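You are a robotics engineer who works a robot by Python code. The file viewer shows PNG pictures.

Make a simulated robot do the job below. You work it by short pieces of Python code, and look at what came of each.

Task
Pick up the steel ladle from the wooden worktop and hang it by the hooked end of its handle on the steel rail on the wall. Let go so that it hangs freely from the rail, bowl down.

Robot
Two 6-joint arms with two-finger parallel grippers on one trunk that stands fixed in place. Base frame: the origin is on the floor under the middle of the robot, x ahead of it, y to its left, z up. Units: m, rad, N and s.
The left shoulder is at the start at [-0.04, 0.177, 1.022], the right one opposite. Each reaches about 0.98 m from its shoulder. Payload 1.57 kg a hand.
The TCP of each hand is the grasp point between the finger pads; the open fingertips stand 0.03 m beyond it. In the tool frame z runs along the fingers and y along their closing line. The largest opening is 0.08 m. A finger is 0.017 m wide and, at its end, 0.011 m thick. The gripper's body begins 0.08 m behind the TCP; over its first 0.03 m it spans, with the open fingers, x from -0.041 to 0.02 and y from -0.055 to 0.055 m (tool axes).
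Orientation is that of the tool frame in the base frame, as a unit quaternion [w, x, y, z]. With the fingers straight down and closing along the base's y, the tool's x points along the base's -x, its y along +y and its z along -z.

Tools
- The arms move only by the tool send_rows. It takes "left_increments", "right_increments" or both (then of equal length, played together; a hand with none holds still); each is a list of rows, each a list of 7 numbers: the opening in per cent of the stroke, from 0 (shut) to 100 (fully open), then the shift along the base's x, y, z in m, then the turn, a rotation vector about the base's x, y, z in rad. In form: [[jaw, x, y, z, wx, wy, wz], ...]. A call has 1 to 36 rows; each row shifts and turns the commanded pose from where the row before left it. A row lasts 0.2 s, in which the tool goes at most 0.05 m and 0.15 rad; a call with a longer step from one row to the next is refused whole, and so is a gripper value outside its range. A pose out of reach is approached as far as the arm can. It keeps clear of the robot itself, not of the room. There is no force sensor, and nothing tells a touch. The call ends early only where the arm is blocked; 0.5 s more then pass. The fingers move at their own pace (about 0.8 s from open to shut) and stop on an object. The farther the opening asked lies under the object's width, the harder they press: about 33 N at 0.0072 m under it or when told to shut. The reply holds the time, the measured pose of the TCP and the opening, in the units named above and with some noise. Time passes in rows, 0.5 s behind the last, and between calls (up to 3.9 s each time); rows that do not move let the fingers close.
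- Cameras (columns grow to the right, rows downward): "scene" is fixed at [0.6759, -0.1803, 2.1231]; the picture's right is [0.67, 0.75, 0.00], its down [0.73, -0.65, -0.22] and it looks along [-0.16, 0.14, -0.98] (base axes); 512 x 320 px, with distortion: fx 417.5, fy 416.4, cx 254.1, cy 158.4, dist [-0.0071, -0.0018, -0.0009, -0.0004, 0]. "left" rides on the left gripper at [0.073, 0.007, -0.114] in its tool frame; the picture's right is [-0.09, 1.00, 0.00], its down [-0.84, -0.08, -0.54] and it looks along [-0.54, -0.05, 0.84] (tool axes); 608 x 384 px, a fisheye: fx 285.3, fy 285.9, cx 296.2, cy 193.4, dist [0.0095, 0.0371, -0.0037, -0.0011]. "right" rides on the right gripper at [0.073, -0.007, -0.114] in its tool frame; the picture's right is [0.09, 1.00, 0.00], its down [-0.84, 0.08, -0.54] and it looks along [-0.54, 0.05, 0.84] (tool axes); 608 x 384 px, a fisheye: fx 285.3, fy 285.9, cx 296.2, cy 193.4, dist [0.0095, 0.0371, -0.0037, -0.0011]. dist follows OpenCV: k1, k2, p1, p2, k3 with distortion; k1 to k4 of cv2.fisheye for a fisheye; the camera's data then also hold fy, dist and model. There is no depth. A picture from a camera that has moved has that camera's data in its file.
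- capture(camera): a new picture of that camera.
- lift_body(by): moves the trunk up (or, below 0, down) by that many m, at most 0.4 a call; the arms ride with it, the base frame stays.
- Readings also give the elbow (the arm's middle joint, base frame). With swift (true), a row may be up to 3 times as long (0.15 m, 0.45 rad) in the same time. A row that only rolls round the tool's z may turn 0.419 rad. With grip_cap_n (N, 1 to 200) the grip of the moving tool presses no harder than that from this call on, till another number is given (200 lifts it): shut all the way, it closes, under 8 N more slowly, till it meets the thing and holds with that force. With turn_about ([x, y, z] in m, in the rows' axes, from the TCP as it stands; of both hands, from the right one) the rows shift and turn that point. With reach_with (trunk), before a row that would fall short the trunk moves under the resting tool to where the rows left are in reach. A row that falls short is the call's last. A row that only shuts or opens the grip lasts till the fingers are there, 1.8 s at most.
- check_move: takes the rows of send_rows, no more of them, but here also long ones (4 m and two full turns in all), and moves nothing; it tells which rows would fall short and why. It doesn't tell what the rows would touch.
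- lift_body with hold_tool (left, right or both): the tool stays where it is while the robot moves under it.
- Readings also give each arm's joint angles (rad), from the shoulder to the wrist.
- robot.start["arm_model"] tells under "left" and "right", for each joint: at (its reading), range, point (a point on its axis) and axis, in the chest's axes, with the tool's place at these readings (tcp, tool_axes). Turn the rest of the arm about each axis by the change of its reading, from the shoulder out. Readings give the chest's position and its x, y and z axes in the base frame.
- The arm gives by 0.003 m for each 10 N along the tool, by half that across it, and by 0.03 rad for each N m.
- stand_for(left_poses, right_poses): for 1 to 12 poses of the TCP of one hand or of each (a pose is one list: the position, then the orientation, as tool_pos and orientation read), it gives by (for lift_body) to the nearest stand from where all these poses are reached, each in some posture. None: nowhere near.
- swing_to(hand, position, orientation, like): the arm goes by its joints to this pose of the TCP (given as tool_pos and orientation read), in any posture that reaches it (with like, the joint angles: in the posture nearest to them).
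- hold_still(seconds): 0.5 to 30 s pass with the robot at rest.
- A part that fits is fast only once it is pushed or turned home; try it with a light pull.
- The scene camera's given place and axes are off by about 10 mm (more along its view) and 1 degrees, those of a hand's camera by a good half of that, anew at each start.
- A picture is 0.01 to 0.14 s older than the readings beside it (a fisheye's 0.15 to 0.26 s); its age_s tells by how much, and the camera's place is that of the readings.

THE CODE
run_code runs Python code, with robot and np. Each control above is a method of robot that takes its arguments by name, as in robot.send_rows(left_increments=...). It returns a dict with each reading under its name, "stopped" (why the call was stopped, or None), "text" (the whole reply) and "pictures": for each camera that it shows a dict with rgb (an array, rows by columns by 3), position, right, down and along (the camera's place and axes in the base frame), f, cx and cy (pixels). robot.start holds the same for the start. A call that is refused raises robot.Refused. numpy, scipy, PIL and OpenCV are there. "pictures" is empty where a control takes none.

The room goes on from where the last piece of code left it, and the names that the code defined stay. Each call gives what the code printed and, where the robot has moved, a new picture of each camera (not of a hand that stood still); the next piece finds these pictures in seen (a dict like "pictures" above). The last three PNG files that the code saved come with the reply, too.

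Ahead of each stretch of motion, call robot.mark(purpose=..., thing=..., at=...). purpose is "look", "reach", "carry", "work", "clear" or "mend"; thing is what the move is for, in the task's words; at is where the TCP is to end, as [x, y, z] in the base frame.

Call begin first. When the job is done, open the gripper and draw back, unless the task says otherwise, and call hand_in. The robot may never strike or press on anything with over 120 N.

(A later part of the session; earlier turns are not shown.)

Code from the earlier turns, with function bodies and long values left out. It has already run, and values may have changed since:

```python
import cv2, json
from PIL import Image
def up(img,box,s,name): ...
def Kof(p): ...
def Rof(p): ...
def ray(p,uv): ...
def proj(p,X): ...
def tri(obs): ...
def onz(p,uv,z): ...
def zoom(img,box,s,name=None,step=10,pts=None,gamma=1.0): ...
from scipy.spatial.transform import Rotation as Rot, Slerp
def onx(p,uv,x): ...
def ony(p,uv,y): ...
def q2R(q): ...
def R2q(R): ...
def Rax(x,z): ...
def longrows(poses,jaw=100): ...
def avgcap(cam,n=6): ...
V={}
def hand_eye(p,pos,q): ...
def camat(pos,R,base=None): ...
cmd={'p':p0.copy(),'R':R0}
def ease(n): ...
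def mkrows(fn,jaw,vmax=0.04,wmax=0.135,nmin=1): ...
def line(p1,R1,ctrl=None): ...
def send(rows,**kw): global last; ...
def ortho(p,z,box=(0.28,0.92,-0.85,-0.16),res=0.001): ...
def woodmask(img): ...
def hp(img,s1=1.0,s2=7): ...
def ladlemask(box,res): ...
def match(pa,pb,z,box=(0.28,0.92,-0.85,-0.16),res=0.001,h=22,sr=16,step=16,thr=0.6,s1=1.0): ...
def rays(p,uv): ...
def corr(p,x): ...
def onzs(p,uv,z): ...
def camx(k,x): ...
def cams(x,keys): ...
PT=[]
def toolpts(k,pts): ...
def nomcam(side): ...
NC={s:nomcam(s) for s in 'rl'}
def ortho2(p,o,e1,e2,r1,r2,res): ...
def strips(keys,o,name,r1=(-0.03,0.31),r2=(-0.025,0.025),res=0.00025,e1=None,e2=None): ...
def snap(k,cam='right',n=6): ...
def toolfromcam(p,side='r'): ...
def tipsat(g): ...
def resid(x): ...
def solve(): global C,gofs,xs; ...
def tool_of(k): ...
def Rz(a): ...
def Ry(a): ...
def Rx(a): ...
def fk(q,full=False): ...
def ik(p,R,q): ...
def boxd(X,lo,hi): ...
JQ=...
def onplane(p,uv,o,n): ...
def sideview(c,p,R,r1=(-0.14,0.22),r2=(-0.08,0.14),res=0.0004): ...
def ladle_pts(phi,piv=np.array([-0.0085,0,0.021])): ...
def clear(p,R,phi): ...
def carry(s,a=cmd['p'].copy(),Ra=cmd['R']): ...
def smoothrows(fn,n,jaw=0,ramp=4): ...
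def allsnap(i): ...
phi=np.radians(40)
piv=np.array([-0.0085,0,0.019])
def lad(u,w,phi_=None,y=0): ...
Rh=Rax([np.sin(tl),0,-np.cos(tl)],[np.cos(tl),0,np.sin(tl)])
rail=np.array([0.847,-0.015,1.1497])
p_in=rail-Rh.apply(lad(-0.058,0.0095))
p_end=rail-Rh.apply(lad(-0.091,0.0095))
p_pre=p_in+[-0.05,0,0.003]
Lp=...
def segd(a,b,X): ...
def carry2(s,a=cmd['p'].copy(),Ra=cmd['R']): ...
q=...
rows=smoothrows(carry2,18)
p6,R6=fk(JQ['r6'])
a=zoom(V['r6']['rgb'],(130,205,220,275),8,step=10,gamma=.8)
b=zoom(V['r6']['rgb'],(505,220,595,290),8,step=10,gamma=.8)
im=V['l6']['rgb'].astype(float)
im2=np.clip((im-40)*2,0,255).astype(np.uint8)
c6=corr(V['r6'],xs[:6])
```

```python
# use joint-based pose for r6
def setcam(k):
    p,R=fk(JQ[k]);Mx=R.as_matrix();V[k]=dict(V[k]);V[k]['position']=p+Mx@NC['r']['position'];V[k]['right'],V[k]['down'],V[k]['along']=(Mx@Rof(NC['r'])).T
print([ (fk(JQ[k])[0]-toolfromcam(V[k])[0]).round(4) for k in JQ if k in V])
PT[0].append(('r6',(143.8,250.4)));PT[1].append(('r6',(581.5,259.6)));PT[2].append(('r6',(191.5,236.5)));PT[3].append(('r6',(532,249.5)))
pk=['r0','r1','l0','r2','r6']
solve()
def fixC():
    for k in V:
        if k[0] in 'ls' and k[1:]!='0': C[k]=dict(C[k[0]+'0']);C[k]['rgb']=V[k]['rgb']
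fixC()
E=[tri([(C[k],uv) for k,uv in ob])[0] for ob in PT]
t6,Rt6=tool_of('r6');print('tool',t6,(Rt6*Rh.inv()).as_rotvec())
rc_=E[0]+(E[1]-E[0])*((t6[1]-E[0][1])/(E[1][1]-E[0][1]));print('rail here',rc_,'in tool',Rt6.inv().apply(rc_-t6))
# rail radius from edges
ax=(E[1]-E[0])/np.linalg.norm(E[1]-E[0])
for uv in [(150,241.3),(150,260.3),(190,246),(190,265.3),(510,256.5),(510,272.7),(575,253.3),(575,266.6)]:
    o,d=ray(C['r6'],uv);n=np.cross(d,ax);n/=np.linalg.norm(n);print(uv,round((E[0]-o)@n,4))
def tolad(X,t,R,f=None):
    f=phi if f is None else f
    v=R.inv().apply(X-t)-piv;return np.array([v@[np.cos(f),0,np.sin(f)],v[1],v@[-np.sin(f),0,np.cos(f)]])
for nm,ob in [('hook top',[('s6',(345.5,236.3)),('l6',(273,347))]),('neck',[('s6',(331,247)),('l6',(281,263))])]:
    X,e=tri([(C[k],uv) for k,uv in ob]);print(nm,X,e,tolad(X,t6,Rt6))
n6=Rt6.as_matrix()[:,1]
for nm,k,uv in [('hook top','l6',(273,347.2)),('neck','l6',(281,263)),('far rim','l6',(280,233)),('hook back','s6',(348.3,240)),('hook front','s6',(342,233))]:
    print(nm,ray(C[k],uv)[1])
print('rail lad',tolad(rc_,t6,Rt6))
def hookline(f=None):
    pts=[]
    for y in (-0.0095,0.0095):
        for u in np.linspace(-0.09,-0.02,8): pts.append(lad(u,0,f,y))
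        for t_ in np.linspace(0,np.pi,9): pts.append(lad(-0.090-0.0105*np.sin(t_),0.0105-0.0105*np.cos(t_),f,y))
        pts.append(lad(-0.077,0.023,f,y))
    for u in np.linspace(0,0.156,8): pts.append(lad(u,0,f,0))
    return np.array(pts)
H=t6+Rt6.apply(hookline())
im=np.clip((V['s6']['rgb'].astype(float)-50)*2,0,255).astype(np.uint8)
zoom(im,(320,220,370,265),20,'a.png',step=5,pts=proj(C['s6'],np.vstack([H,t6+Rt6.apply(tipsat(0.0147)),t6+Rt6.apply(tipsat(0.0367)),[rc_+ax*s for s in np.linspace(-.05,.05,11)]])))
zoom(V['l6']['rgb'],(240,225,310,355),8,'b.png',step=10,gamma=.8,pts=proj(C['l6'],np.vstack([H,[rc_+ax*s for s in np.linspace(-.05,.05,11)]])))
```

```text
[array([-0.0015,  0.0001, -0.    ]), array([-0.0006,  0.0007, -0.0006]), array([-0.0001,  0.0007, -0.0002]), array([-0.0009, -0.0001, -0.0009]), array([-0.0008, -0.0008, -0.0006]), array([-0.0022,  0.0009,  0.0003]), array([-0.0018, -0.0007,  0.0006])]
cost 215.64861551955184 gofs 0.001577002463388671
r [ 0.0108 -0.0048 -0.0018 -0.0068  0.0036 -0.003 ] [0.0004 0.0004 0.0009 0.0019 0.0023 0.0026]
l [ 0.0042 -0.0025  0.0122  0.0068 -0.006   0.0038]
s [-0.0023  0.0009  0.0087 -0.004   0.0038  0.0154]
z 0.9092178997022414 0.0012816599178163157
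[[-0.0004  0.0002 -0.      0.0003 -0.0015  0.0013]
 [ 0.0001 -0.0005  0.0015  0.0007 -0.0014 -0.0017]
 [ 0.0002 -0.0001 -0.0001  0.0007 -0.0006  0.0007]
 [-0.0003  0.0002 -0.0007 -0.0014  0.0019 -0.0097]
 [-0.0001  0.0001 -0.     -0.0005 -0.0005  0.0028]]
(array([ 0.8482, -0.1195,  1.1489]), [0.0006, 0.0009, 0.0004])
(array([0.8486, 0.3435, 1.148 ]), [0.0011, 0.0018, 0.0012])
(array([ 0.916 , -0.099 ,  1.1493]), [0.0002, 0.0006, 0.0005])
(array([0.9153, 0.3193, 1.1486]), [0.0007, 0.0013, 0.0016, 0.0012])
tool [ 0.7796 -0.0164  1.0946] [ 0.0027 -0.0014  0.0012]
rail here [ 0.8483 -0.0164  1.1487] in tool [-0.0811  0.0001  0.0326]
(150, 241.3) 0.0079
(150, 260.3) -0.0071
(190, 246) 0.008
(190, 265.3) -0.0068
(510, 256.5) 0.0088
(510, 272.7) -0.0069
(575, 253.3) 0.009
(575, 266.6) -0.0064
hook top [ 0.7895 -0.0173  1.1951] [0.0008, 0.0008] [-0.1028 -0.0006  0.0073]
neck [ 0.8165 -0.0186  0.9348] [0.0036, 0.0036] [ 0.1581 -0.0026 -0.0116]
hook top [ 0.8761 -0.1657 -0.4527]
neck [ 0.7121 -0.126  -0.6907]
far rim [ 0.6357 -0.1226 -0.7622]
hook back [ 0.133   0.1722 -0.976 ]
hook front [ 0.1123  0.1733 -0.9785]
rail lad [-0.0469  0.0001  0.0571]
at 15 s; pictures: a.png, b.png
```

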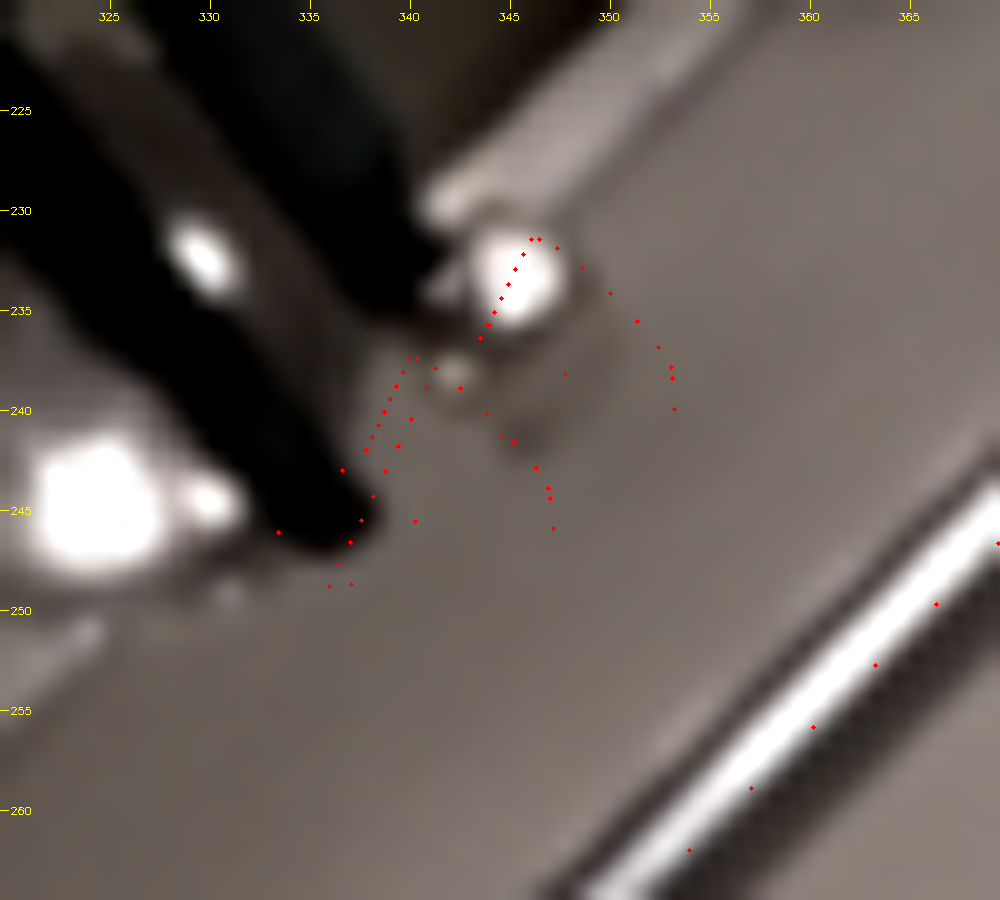

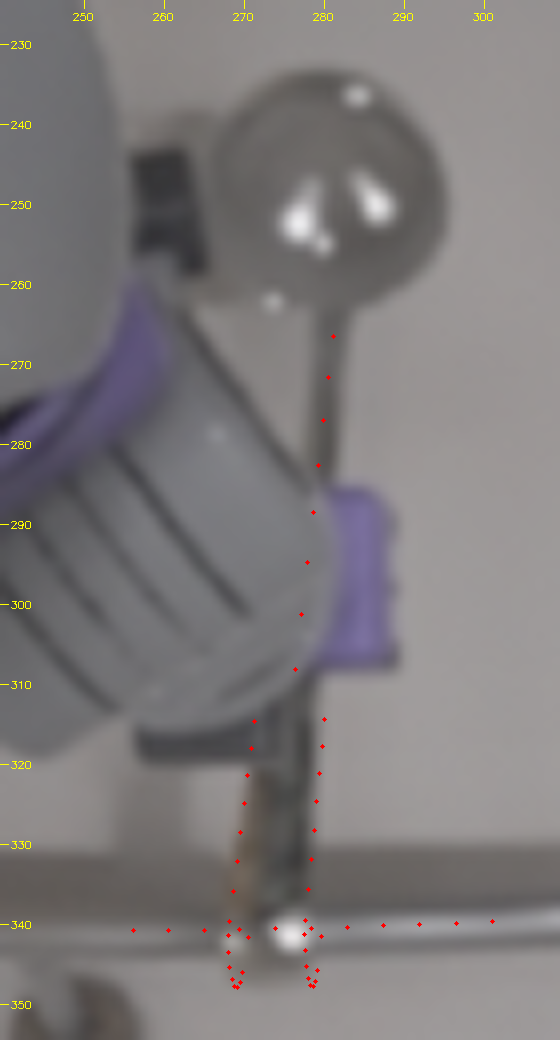

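```python
p_in=cmd['p']+[0.052,0,0]
robot.mark(purpose='carry',thing='steel ladle',at=[float(v) for v in p_in+[0.006,0,-0.035]])
steps=np.array([0.005,0.011,0.013,0.010,0.006,0.004,0.002,0.001]);print(steps.sum())
r=send([[0,float(d),0,0,0,0,0] for d in steps])
allsnap(7);snap('s7','scene',n=16);fixC()
zoom(V['r7']['rgb'],(0,0,608,384),2.5,'a.png',step=50,gamma=.8)
zoom(V['l7']['rgb'],(220,230,330,370),8,'b.png',gamma=.8)
im=np.clip((V['s7']['rgb'].astype(float)-50)*2,0,255).astype(np.uint8)
zoom(im,(325,225,385,280),18,'c.png',step=5)
```

```text
0.052000000000000005
8 rows; stopped: None
pos [0.8287, -0.0148, 1.0953] cmd [ 0.829  -0.015   1.0961] rot err [ 0.0027 -0.     -0.0007] open 0.0147 j [-0.241, 0.85, 0.0, 1.47, -0.501, 0.473, 0.553] elbow [0.2342, -0.1141, 1.2206] chest [-0.0706, 0.0004, 1.0248]
at 17 s; pictures: scene, right, a.png, b.png, c.png
```

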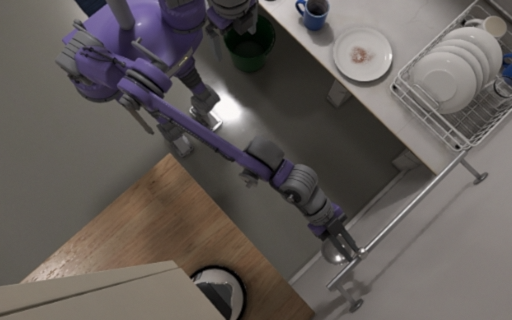

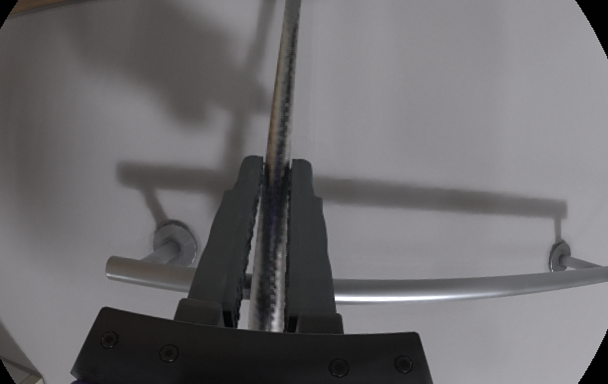

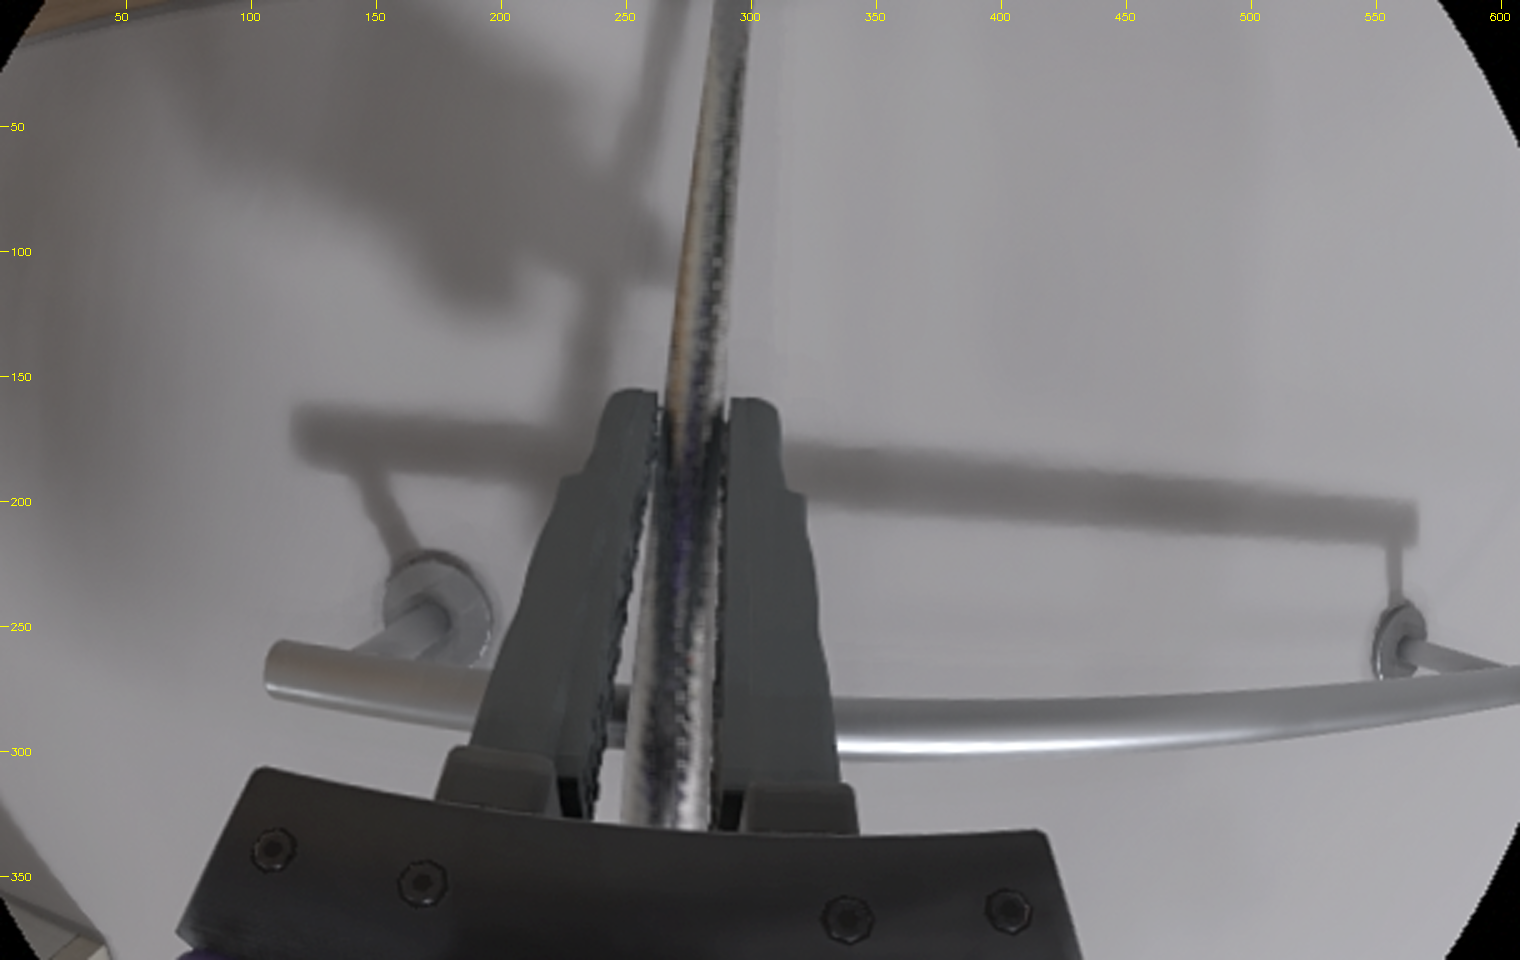

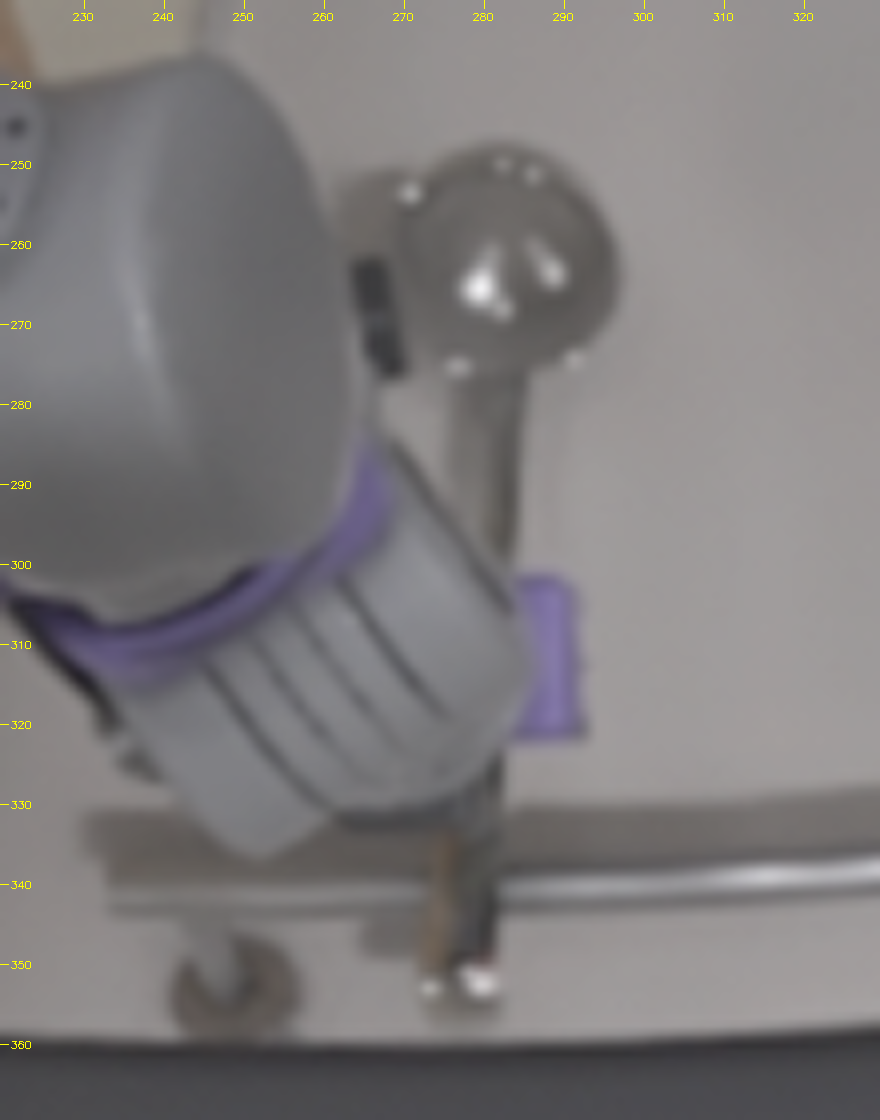

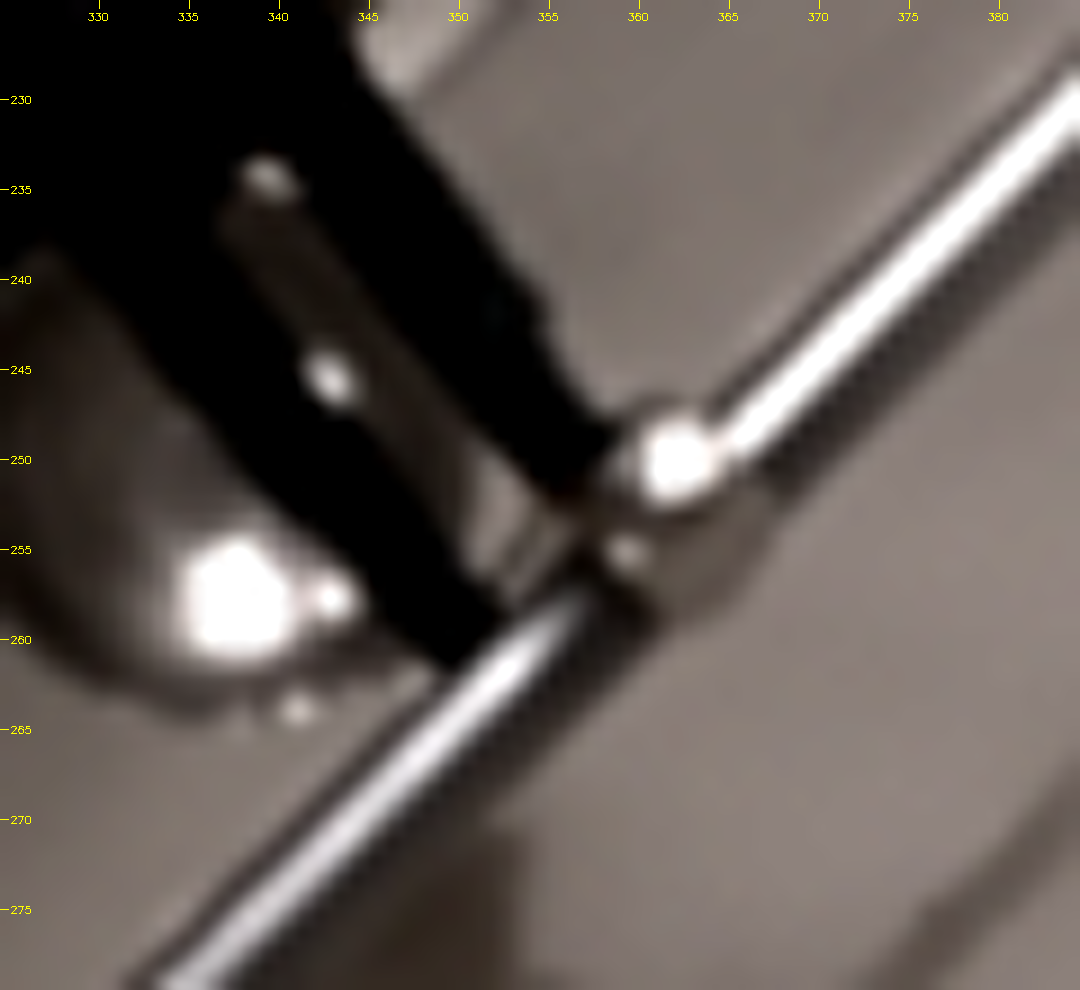

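```python
def topview(c,z,r1=(0.80,0.89),r2=(-0.06,0.03),res=0.00015):
    im=ortho2(c,np.array([0,0,z]),np.array([1.,0,0]),np.array([0,1.,0]),r1,r2,res)
    im=np.clip((im.astype(float)-50)*2,0,255).astype(np.uint8)
    for a in np.arange(r1[0],r1[1],0.01):
        X=int(round((a-r1[0])/res));cv2.line(im,(X,0),(X,10),(255,255,0),1);cv2.putText(im,'%d'%round(a*1000),(X-10,22),0,.35,(255,255,0),1);im[::10,min(X,im.shape[1]-1)]=(0,255,255)
    return im
Image.fromarray(np.hstack([topview(C['s7'],1.1487),topview(C['s6'],1.1487,r1=(0.748,0.838))])).save('a.png')
d=V['r7']['rgb'].astype(float)-V['r6']['rgb'].astype(float)
ims=[zoom(V[k]['rgb'],(235,150,315,335),5,step=10,gamma=.8) for k in ['r6','r7']]+[zoom(np.clip(128+3*d,0,255).astype(np.uint8),(235,150,315,335),5)]
Image.fromarray(np.hstack(ims)).save('b.png')
print(ray(C['s7'],(362,254)))
c7=corr(V['r7'],xs[:6]);print(tri([(C['r6'],(143.8,250.4)),(c7,(109.5,267.3))]))
p7,R7=fk(JQ['r7']);print(p7,toolfromcam(V['r7'])[0],tolad(rc_,p7,R7))
```

```text
(array([ 0.6736, -0.1814,  2.1144]), array([ 0.1752,  0.1716, -0.9695]))
(array([ 0.8427, -0.1163,  1.147 ]), [0.0001, 0.0001])
[ 0.8281 -0.0156  1.0949] [ 0.8289 -0.0165  1.0957] [-0.0552 -0.0007  0.0092]
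at 17 s; pictures: a.png, b.png
```

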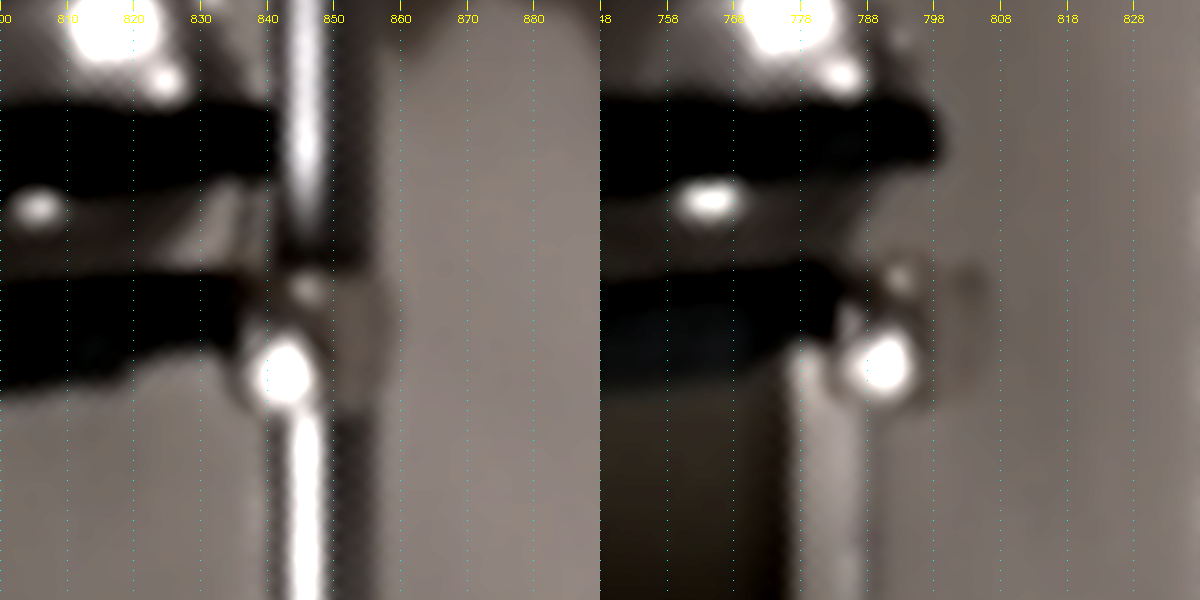

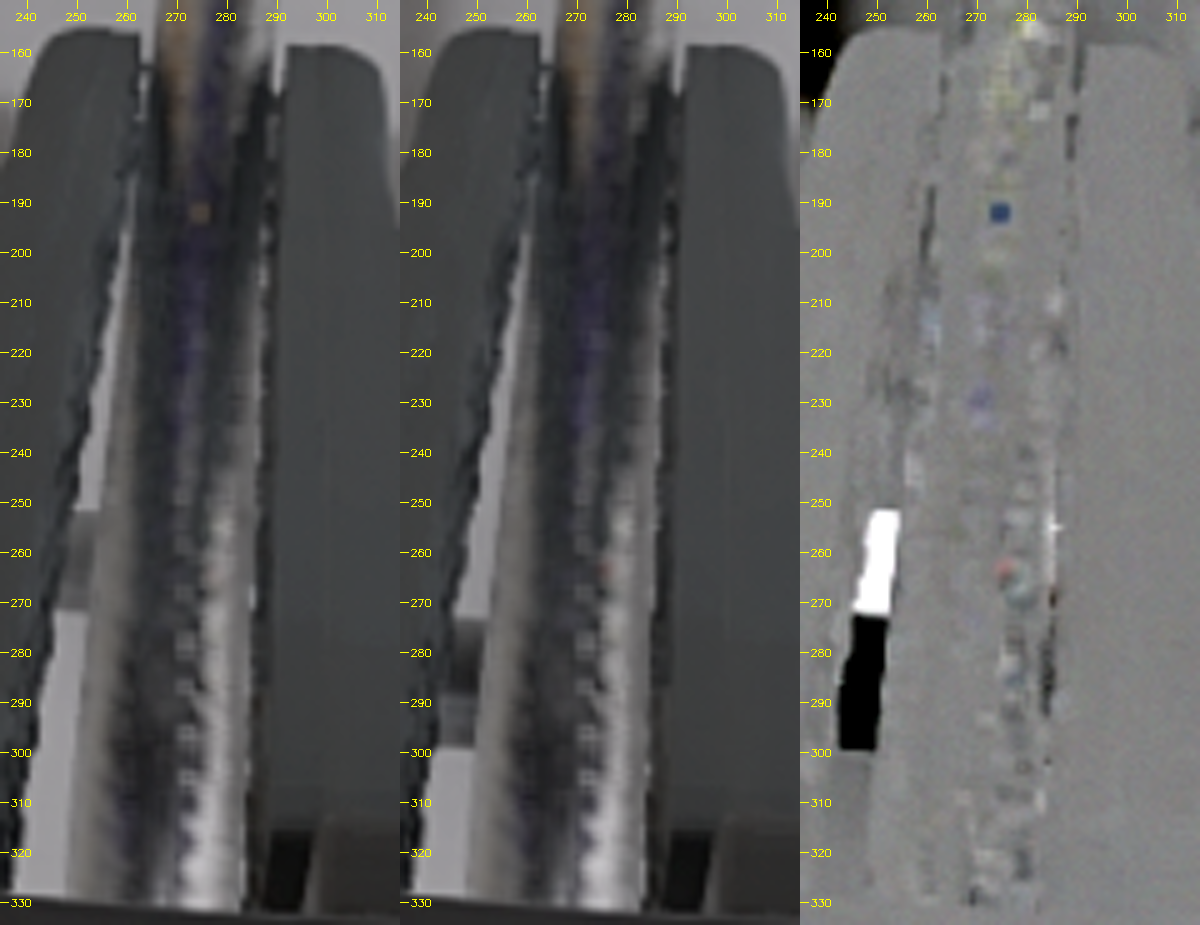

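```python
uw=np.array([np.sin(np.radians(10)),0,-np.cos(np.radians(10))])
steps=np.array([0.003,0.006,0.007,0.006,0.005,0.004,0.0025,0.0015]);ex=np.array([.0007,.0005,.0003,0,0,0,0,0])
robot.mark(purpose='carry',thing='steel ladle',at=[float(v) for v in cmd['p']+uw*steps.sum()+[ex.sum(),0,0]])
r=send([[0,*map(float,uw*d+[e,0,0]),0,0,0] for d,e in zip(steps,ex)])
allsnap(8);snap('s8','scene',n=16);fixC()
zoom(V['r8']['rgb'],(0,0,608,384),2.5,'a.png',step=50,gamma=.8)
Image.fromarray(np.hstack([zoom(V[k]['rgb'],(240,230,320,370),8,gamma=.8) for k in ['l7','l8']])).save('b.png')
Image.fromarray(np.hstack([topview(C['s7'],1.1487),topview(C['s8'],1.1487)])).save('c.png')
p8,R8=fk(JQ['r8']);print(p8,p8-p7,tolad(rc_,p8,R8))
```

```text
8 rows; stopped: None
pos [0.8365, -0.0139, 1.0606] cmd [ 0.8366 -0.015   1.0616] rot err [0.0035 0.0027 0.002 ] open 0.0147 j [-0.239, 0.895, 0.0, 1.538, -0.494, 0.473, 0.548] elbow [0.2433, -0.1132, 1.2054] chest [-0.0706, 0.0004, 1.0248]
[ 0.8355 -0.014   1.0602] [ 0.0074  0.0016 -0.0347] [-0.0907 -0.0021  0.0079]
at 19 s; pictures: scene, right, a.png, b.png, c.png
```

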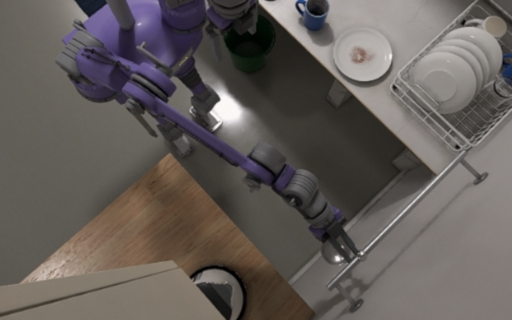

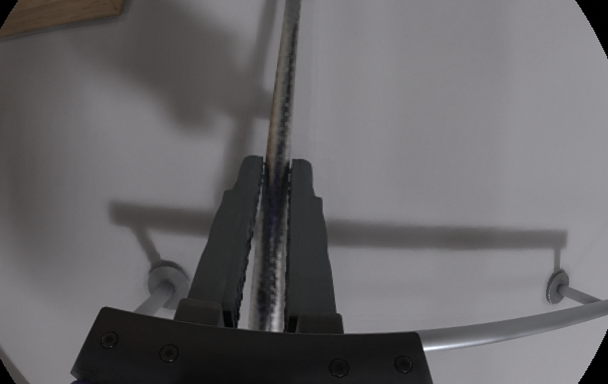

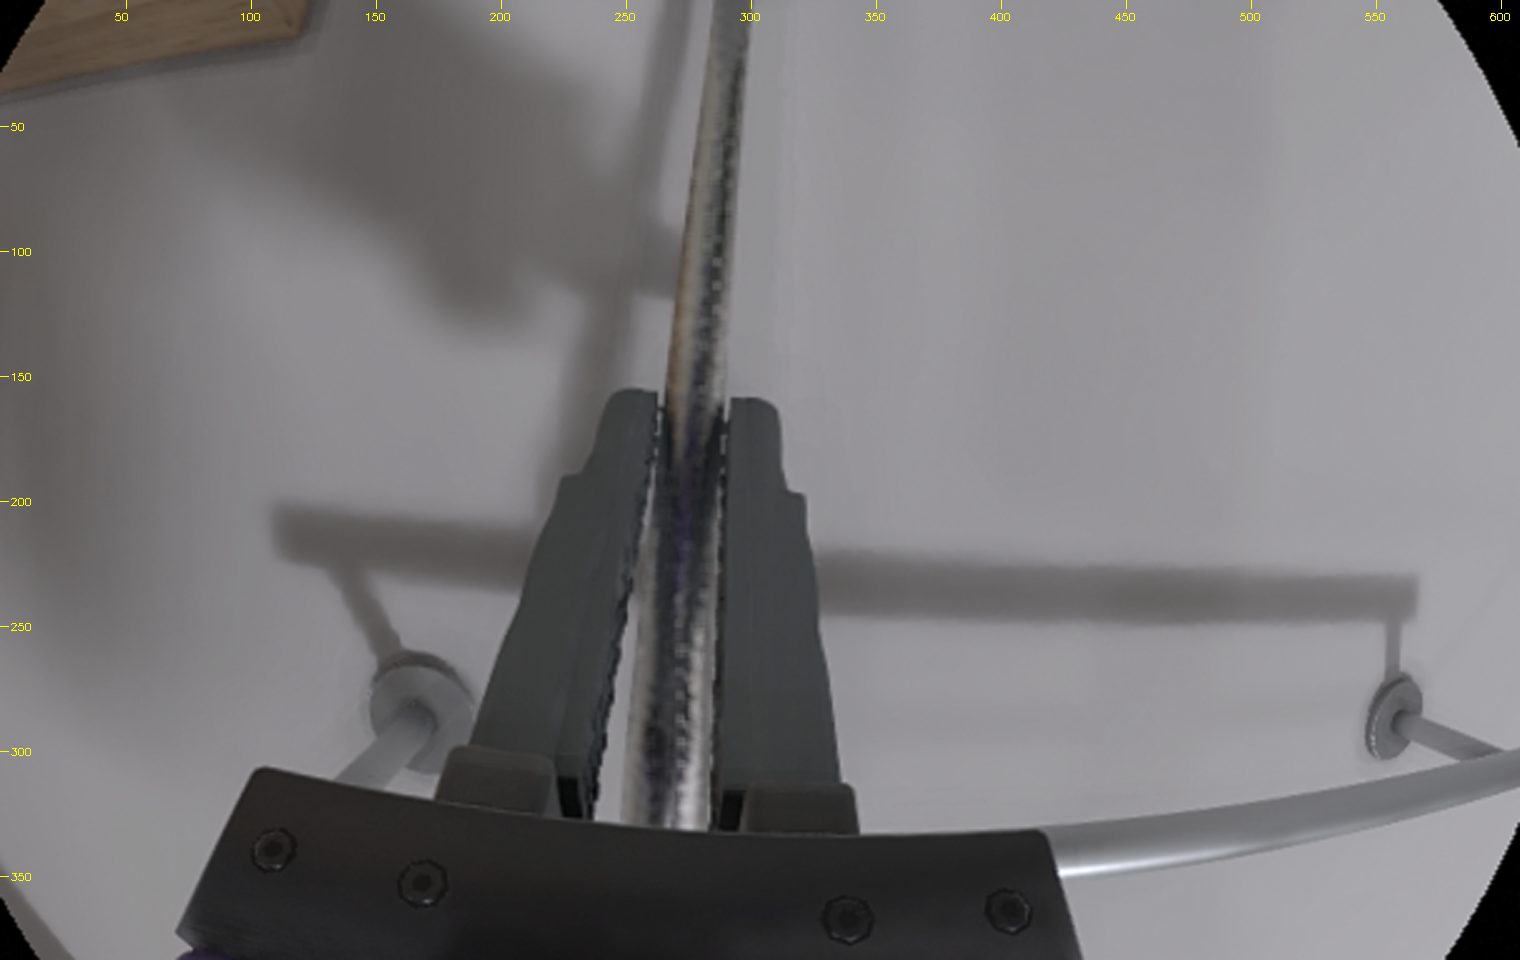

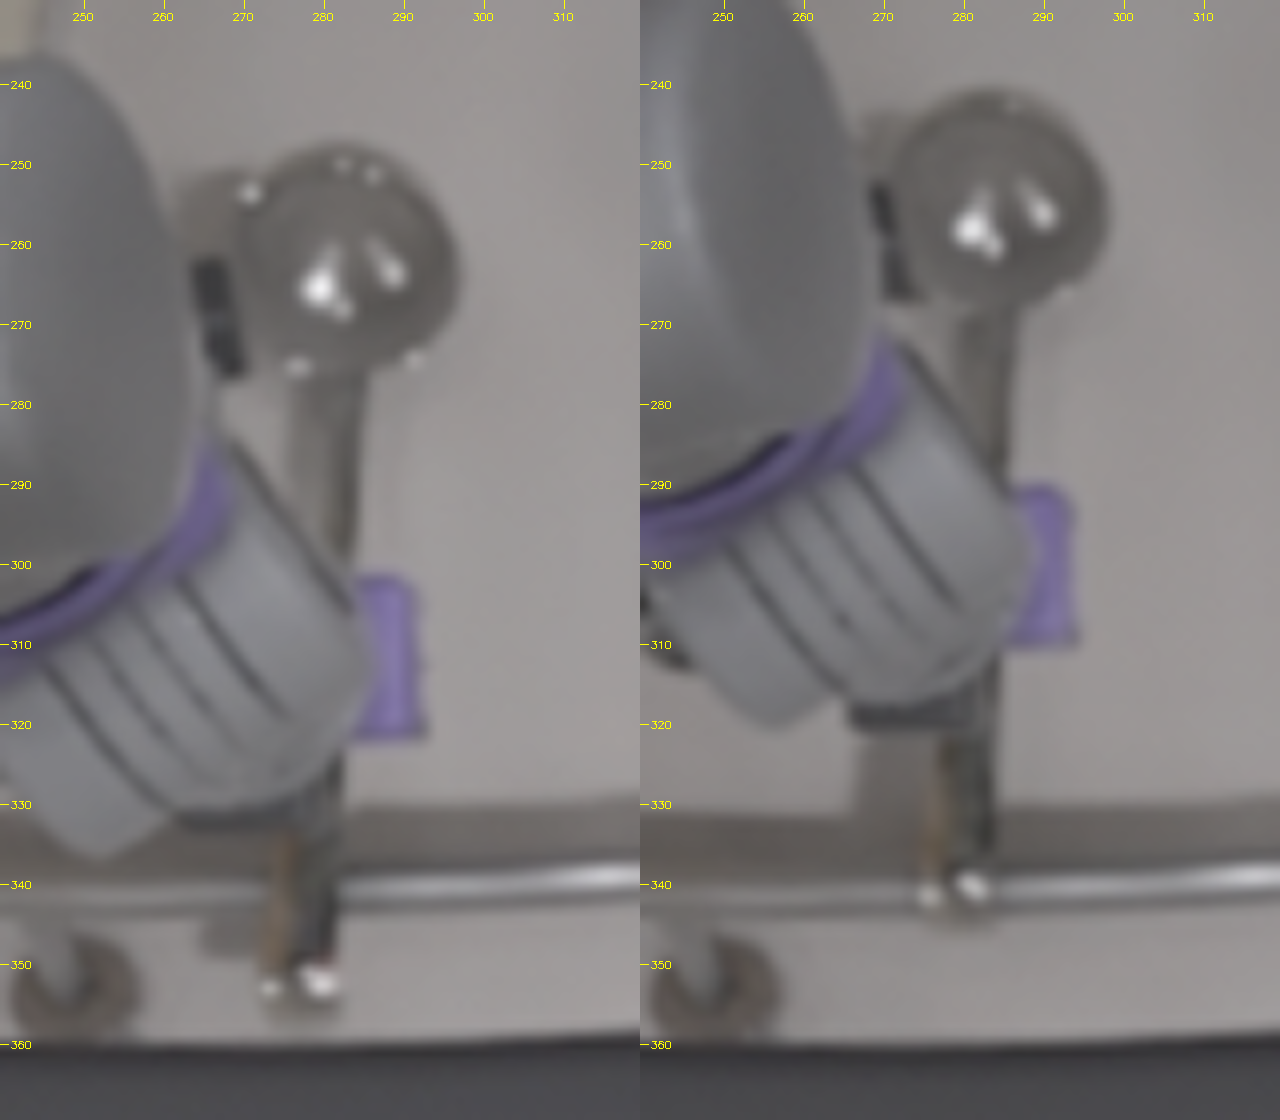

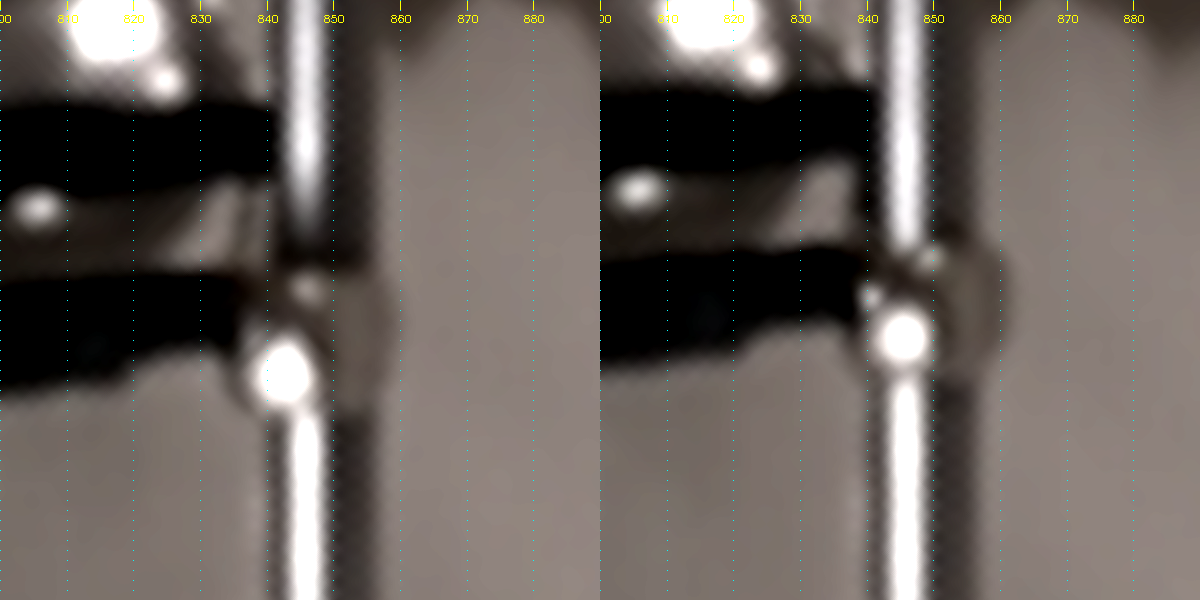

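```python
p_out=cmd['p']+[-0.14,-0.015,0.02]
robot.mark(purpose='clear',thing='steel ladle',at=[float(v) for v in p_out])
rows=[[25,0,0,0,0,0,0],[60,0,0,0,0,0,0]]+smoothrows(line(p_out,cmd['R']),8,jaw=100,ramp=3)
r=send(rows)
allsnap(9);fixC()
zoom(V['r9']['rgb'],(0,0,608,384),2.5,'a.png',step=50,gamma=.8)
zoom(V['l9']['rgb'],(220,220,340,370),7,'b.png',gamma=.8)
zoom(V['s9']['rgb'],(290,210,400,310),9,'c.png',gamma=.8)
```

```text
max step 0.027348966641015188 0.0
10 rows; stopped: None
pos [0.6963, -0.0309, 1.0811] cmd [ 0.6966 -0.03    1.0816] rot err [0.0035 0.0027 0.002 ] open 0.0798 j [-0.271, 0.412, 0.0, 1.843, -0.545, 0.489, 0.606] elbow [0.1273, -0.1399, 1.3195] chest [-0.0708, 0.0004, 1.0248]
at 22 s; pictures: scene, right, a.png, b.png, c.png
```

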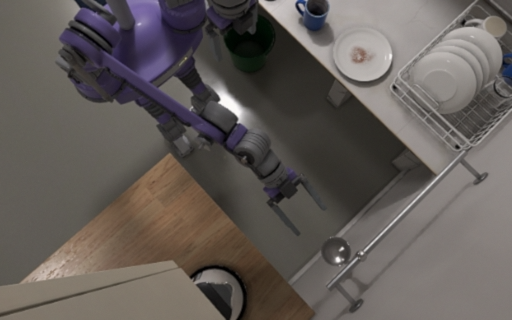

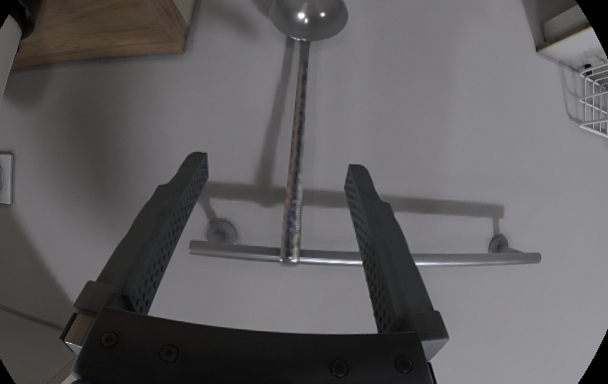

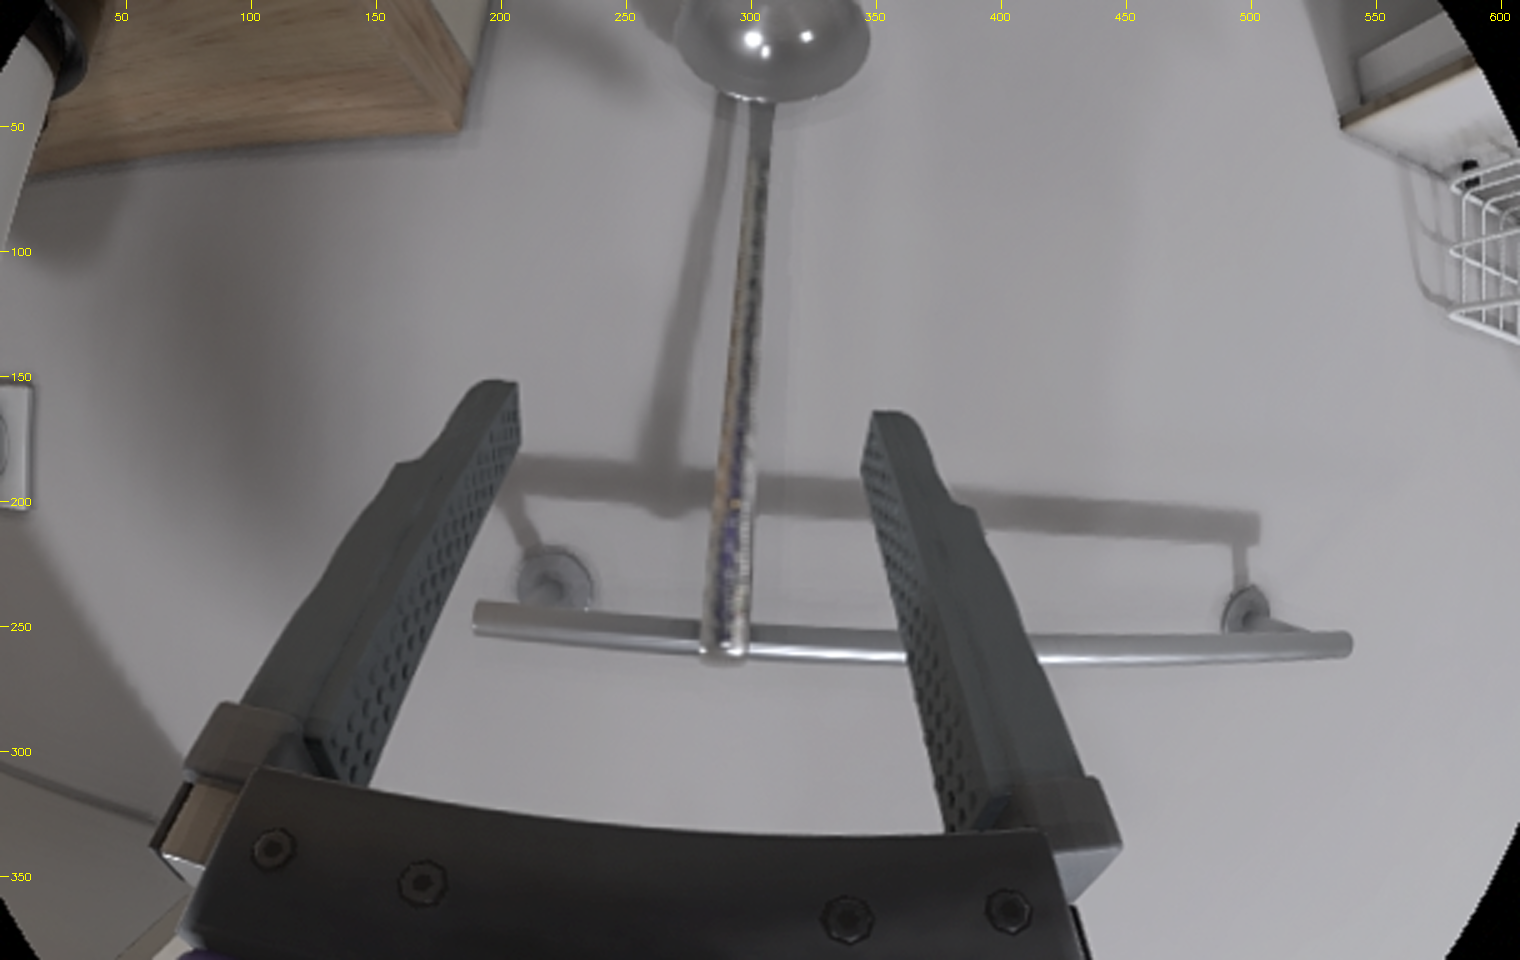

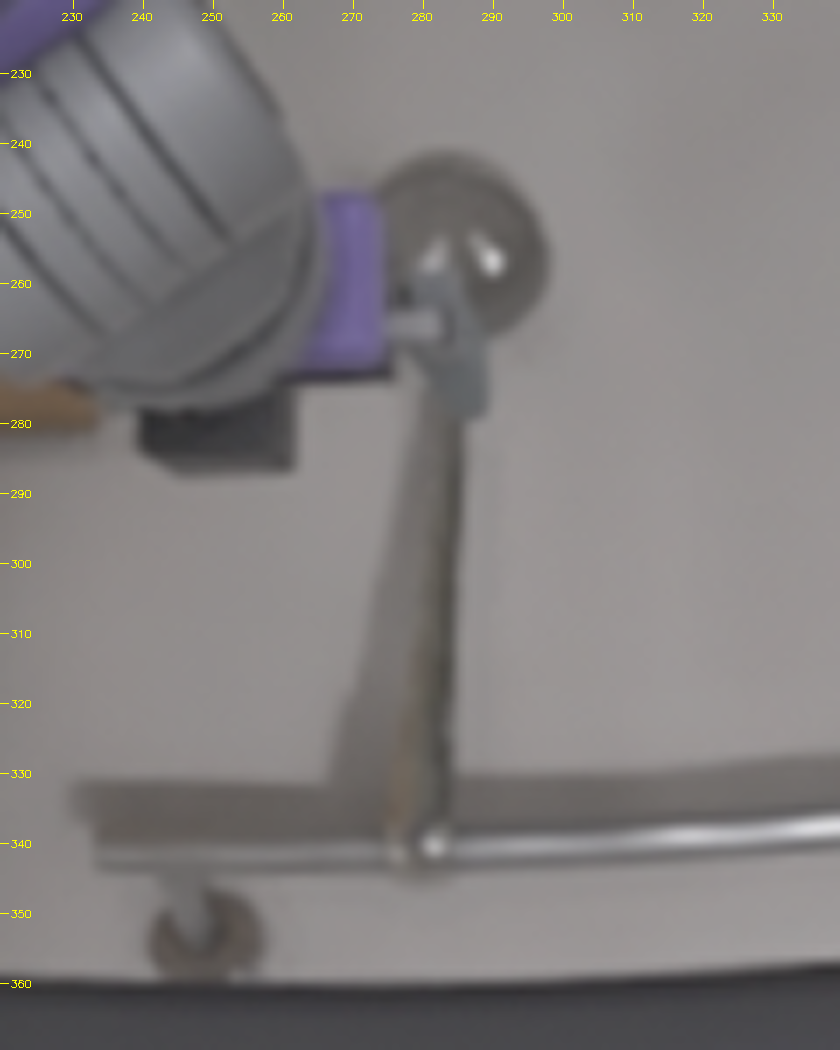

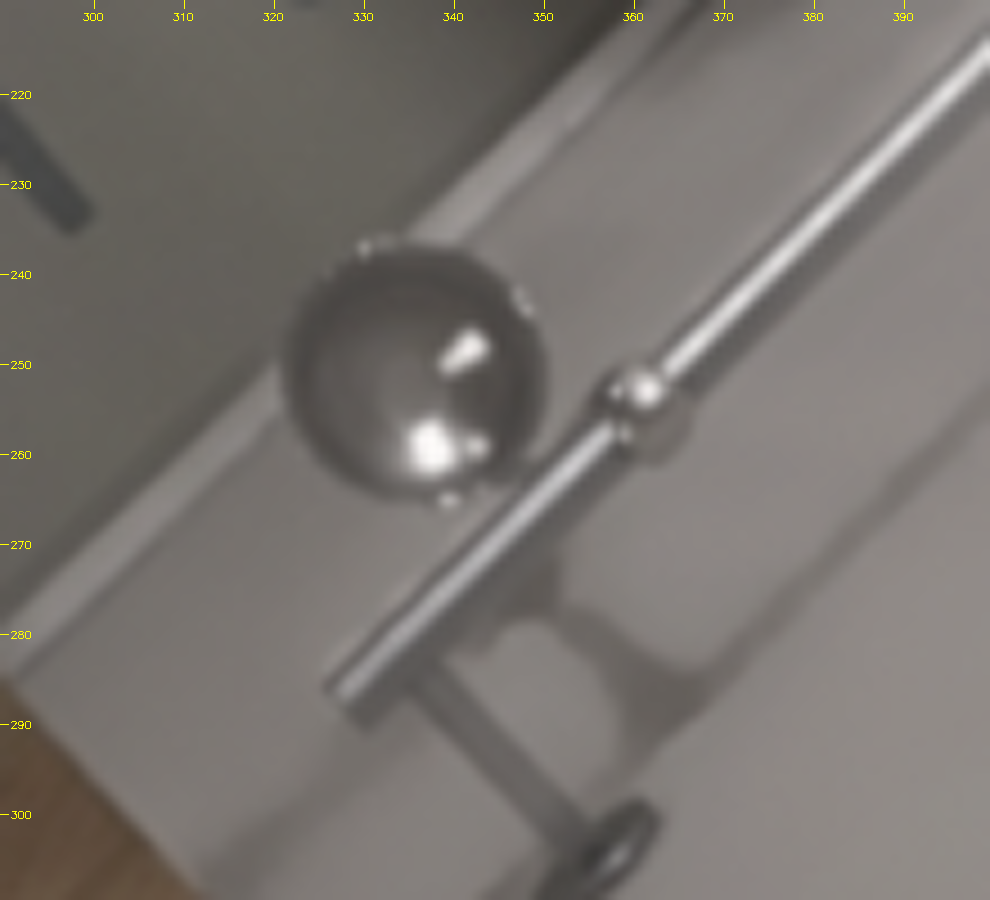

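```python
c9=corr(V['r9'],xs[:6])
print('neck',tri([(c9,(304.5,41)),(C['s9'],(345.5,261.5))]),'wall x about 0.918')
print('hook',tri([(c9,(289.5,265.5)),(C['s9'],(360.5,255))]))
s_new=avgcap('scene')
print('change since last picture',np.abs(s_new['rgb'].astype(int)-V['s9']['rgb'])[225:275,315:375].mean())
Image.fromarray(np.vstack([zoom(V['s0']['rgb'],(0,0,512,320),2,step=100),zoom(s_new['rgb'],(0,0,512,320),2,step=100)])).save('a.png')
```

```text
neck (array([ 0.8755, -0.0152,  0.9025]), [0.0008, 0.0008]) wall x about 0.918
hook (array([ 0.8454, -0.0143,  1.1592]), [0.002, 0.002])
change since last picture 0.3452222222222222
at 22 s; pictures: a.png
```

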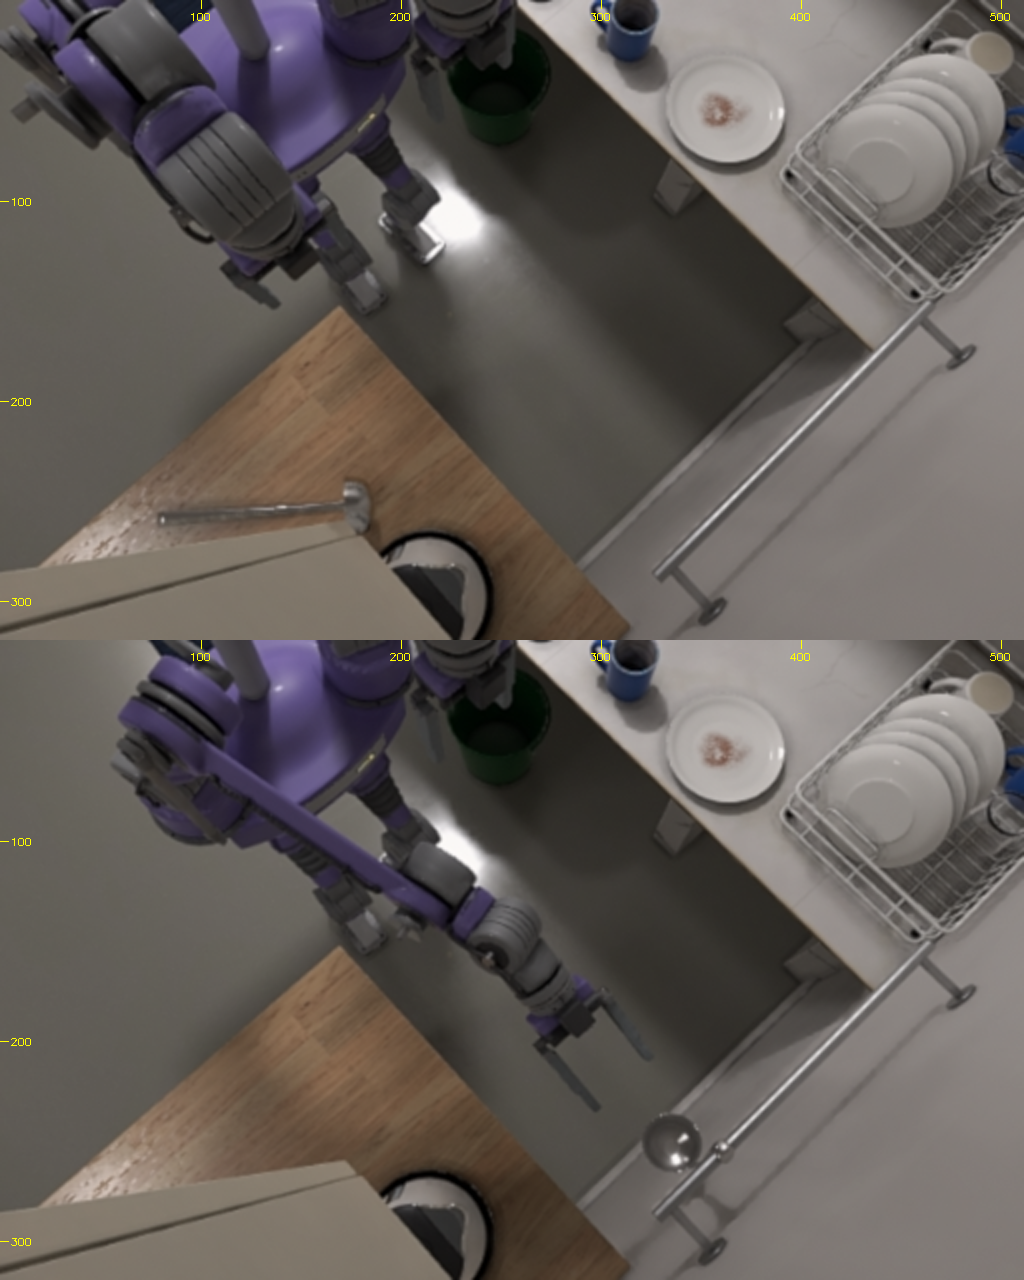

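Request:
hand_in()

```text
Handed in.
```

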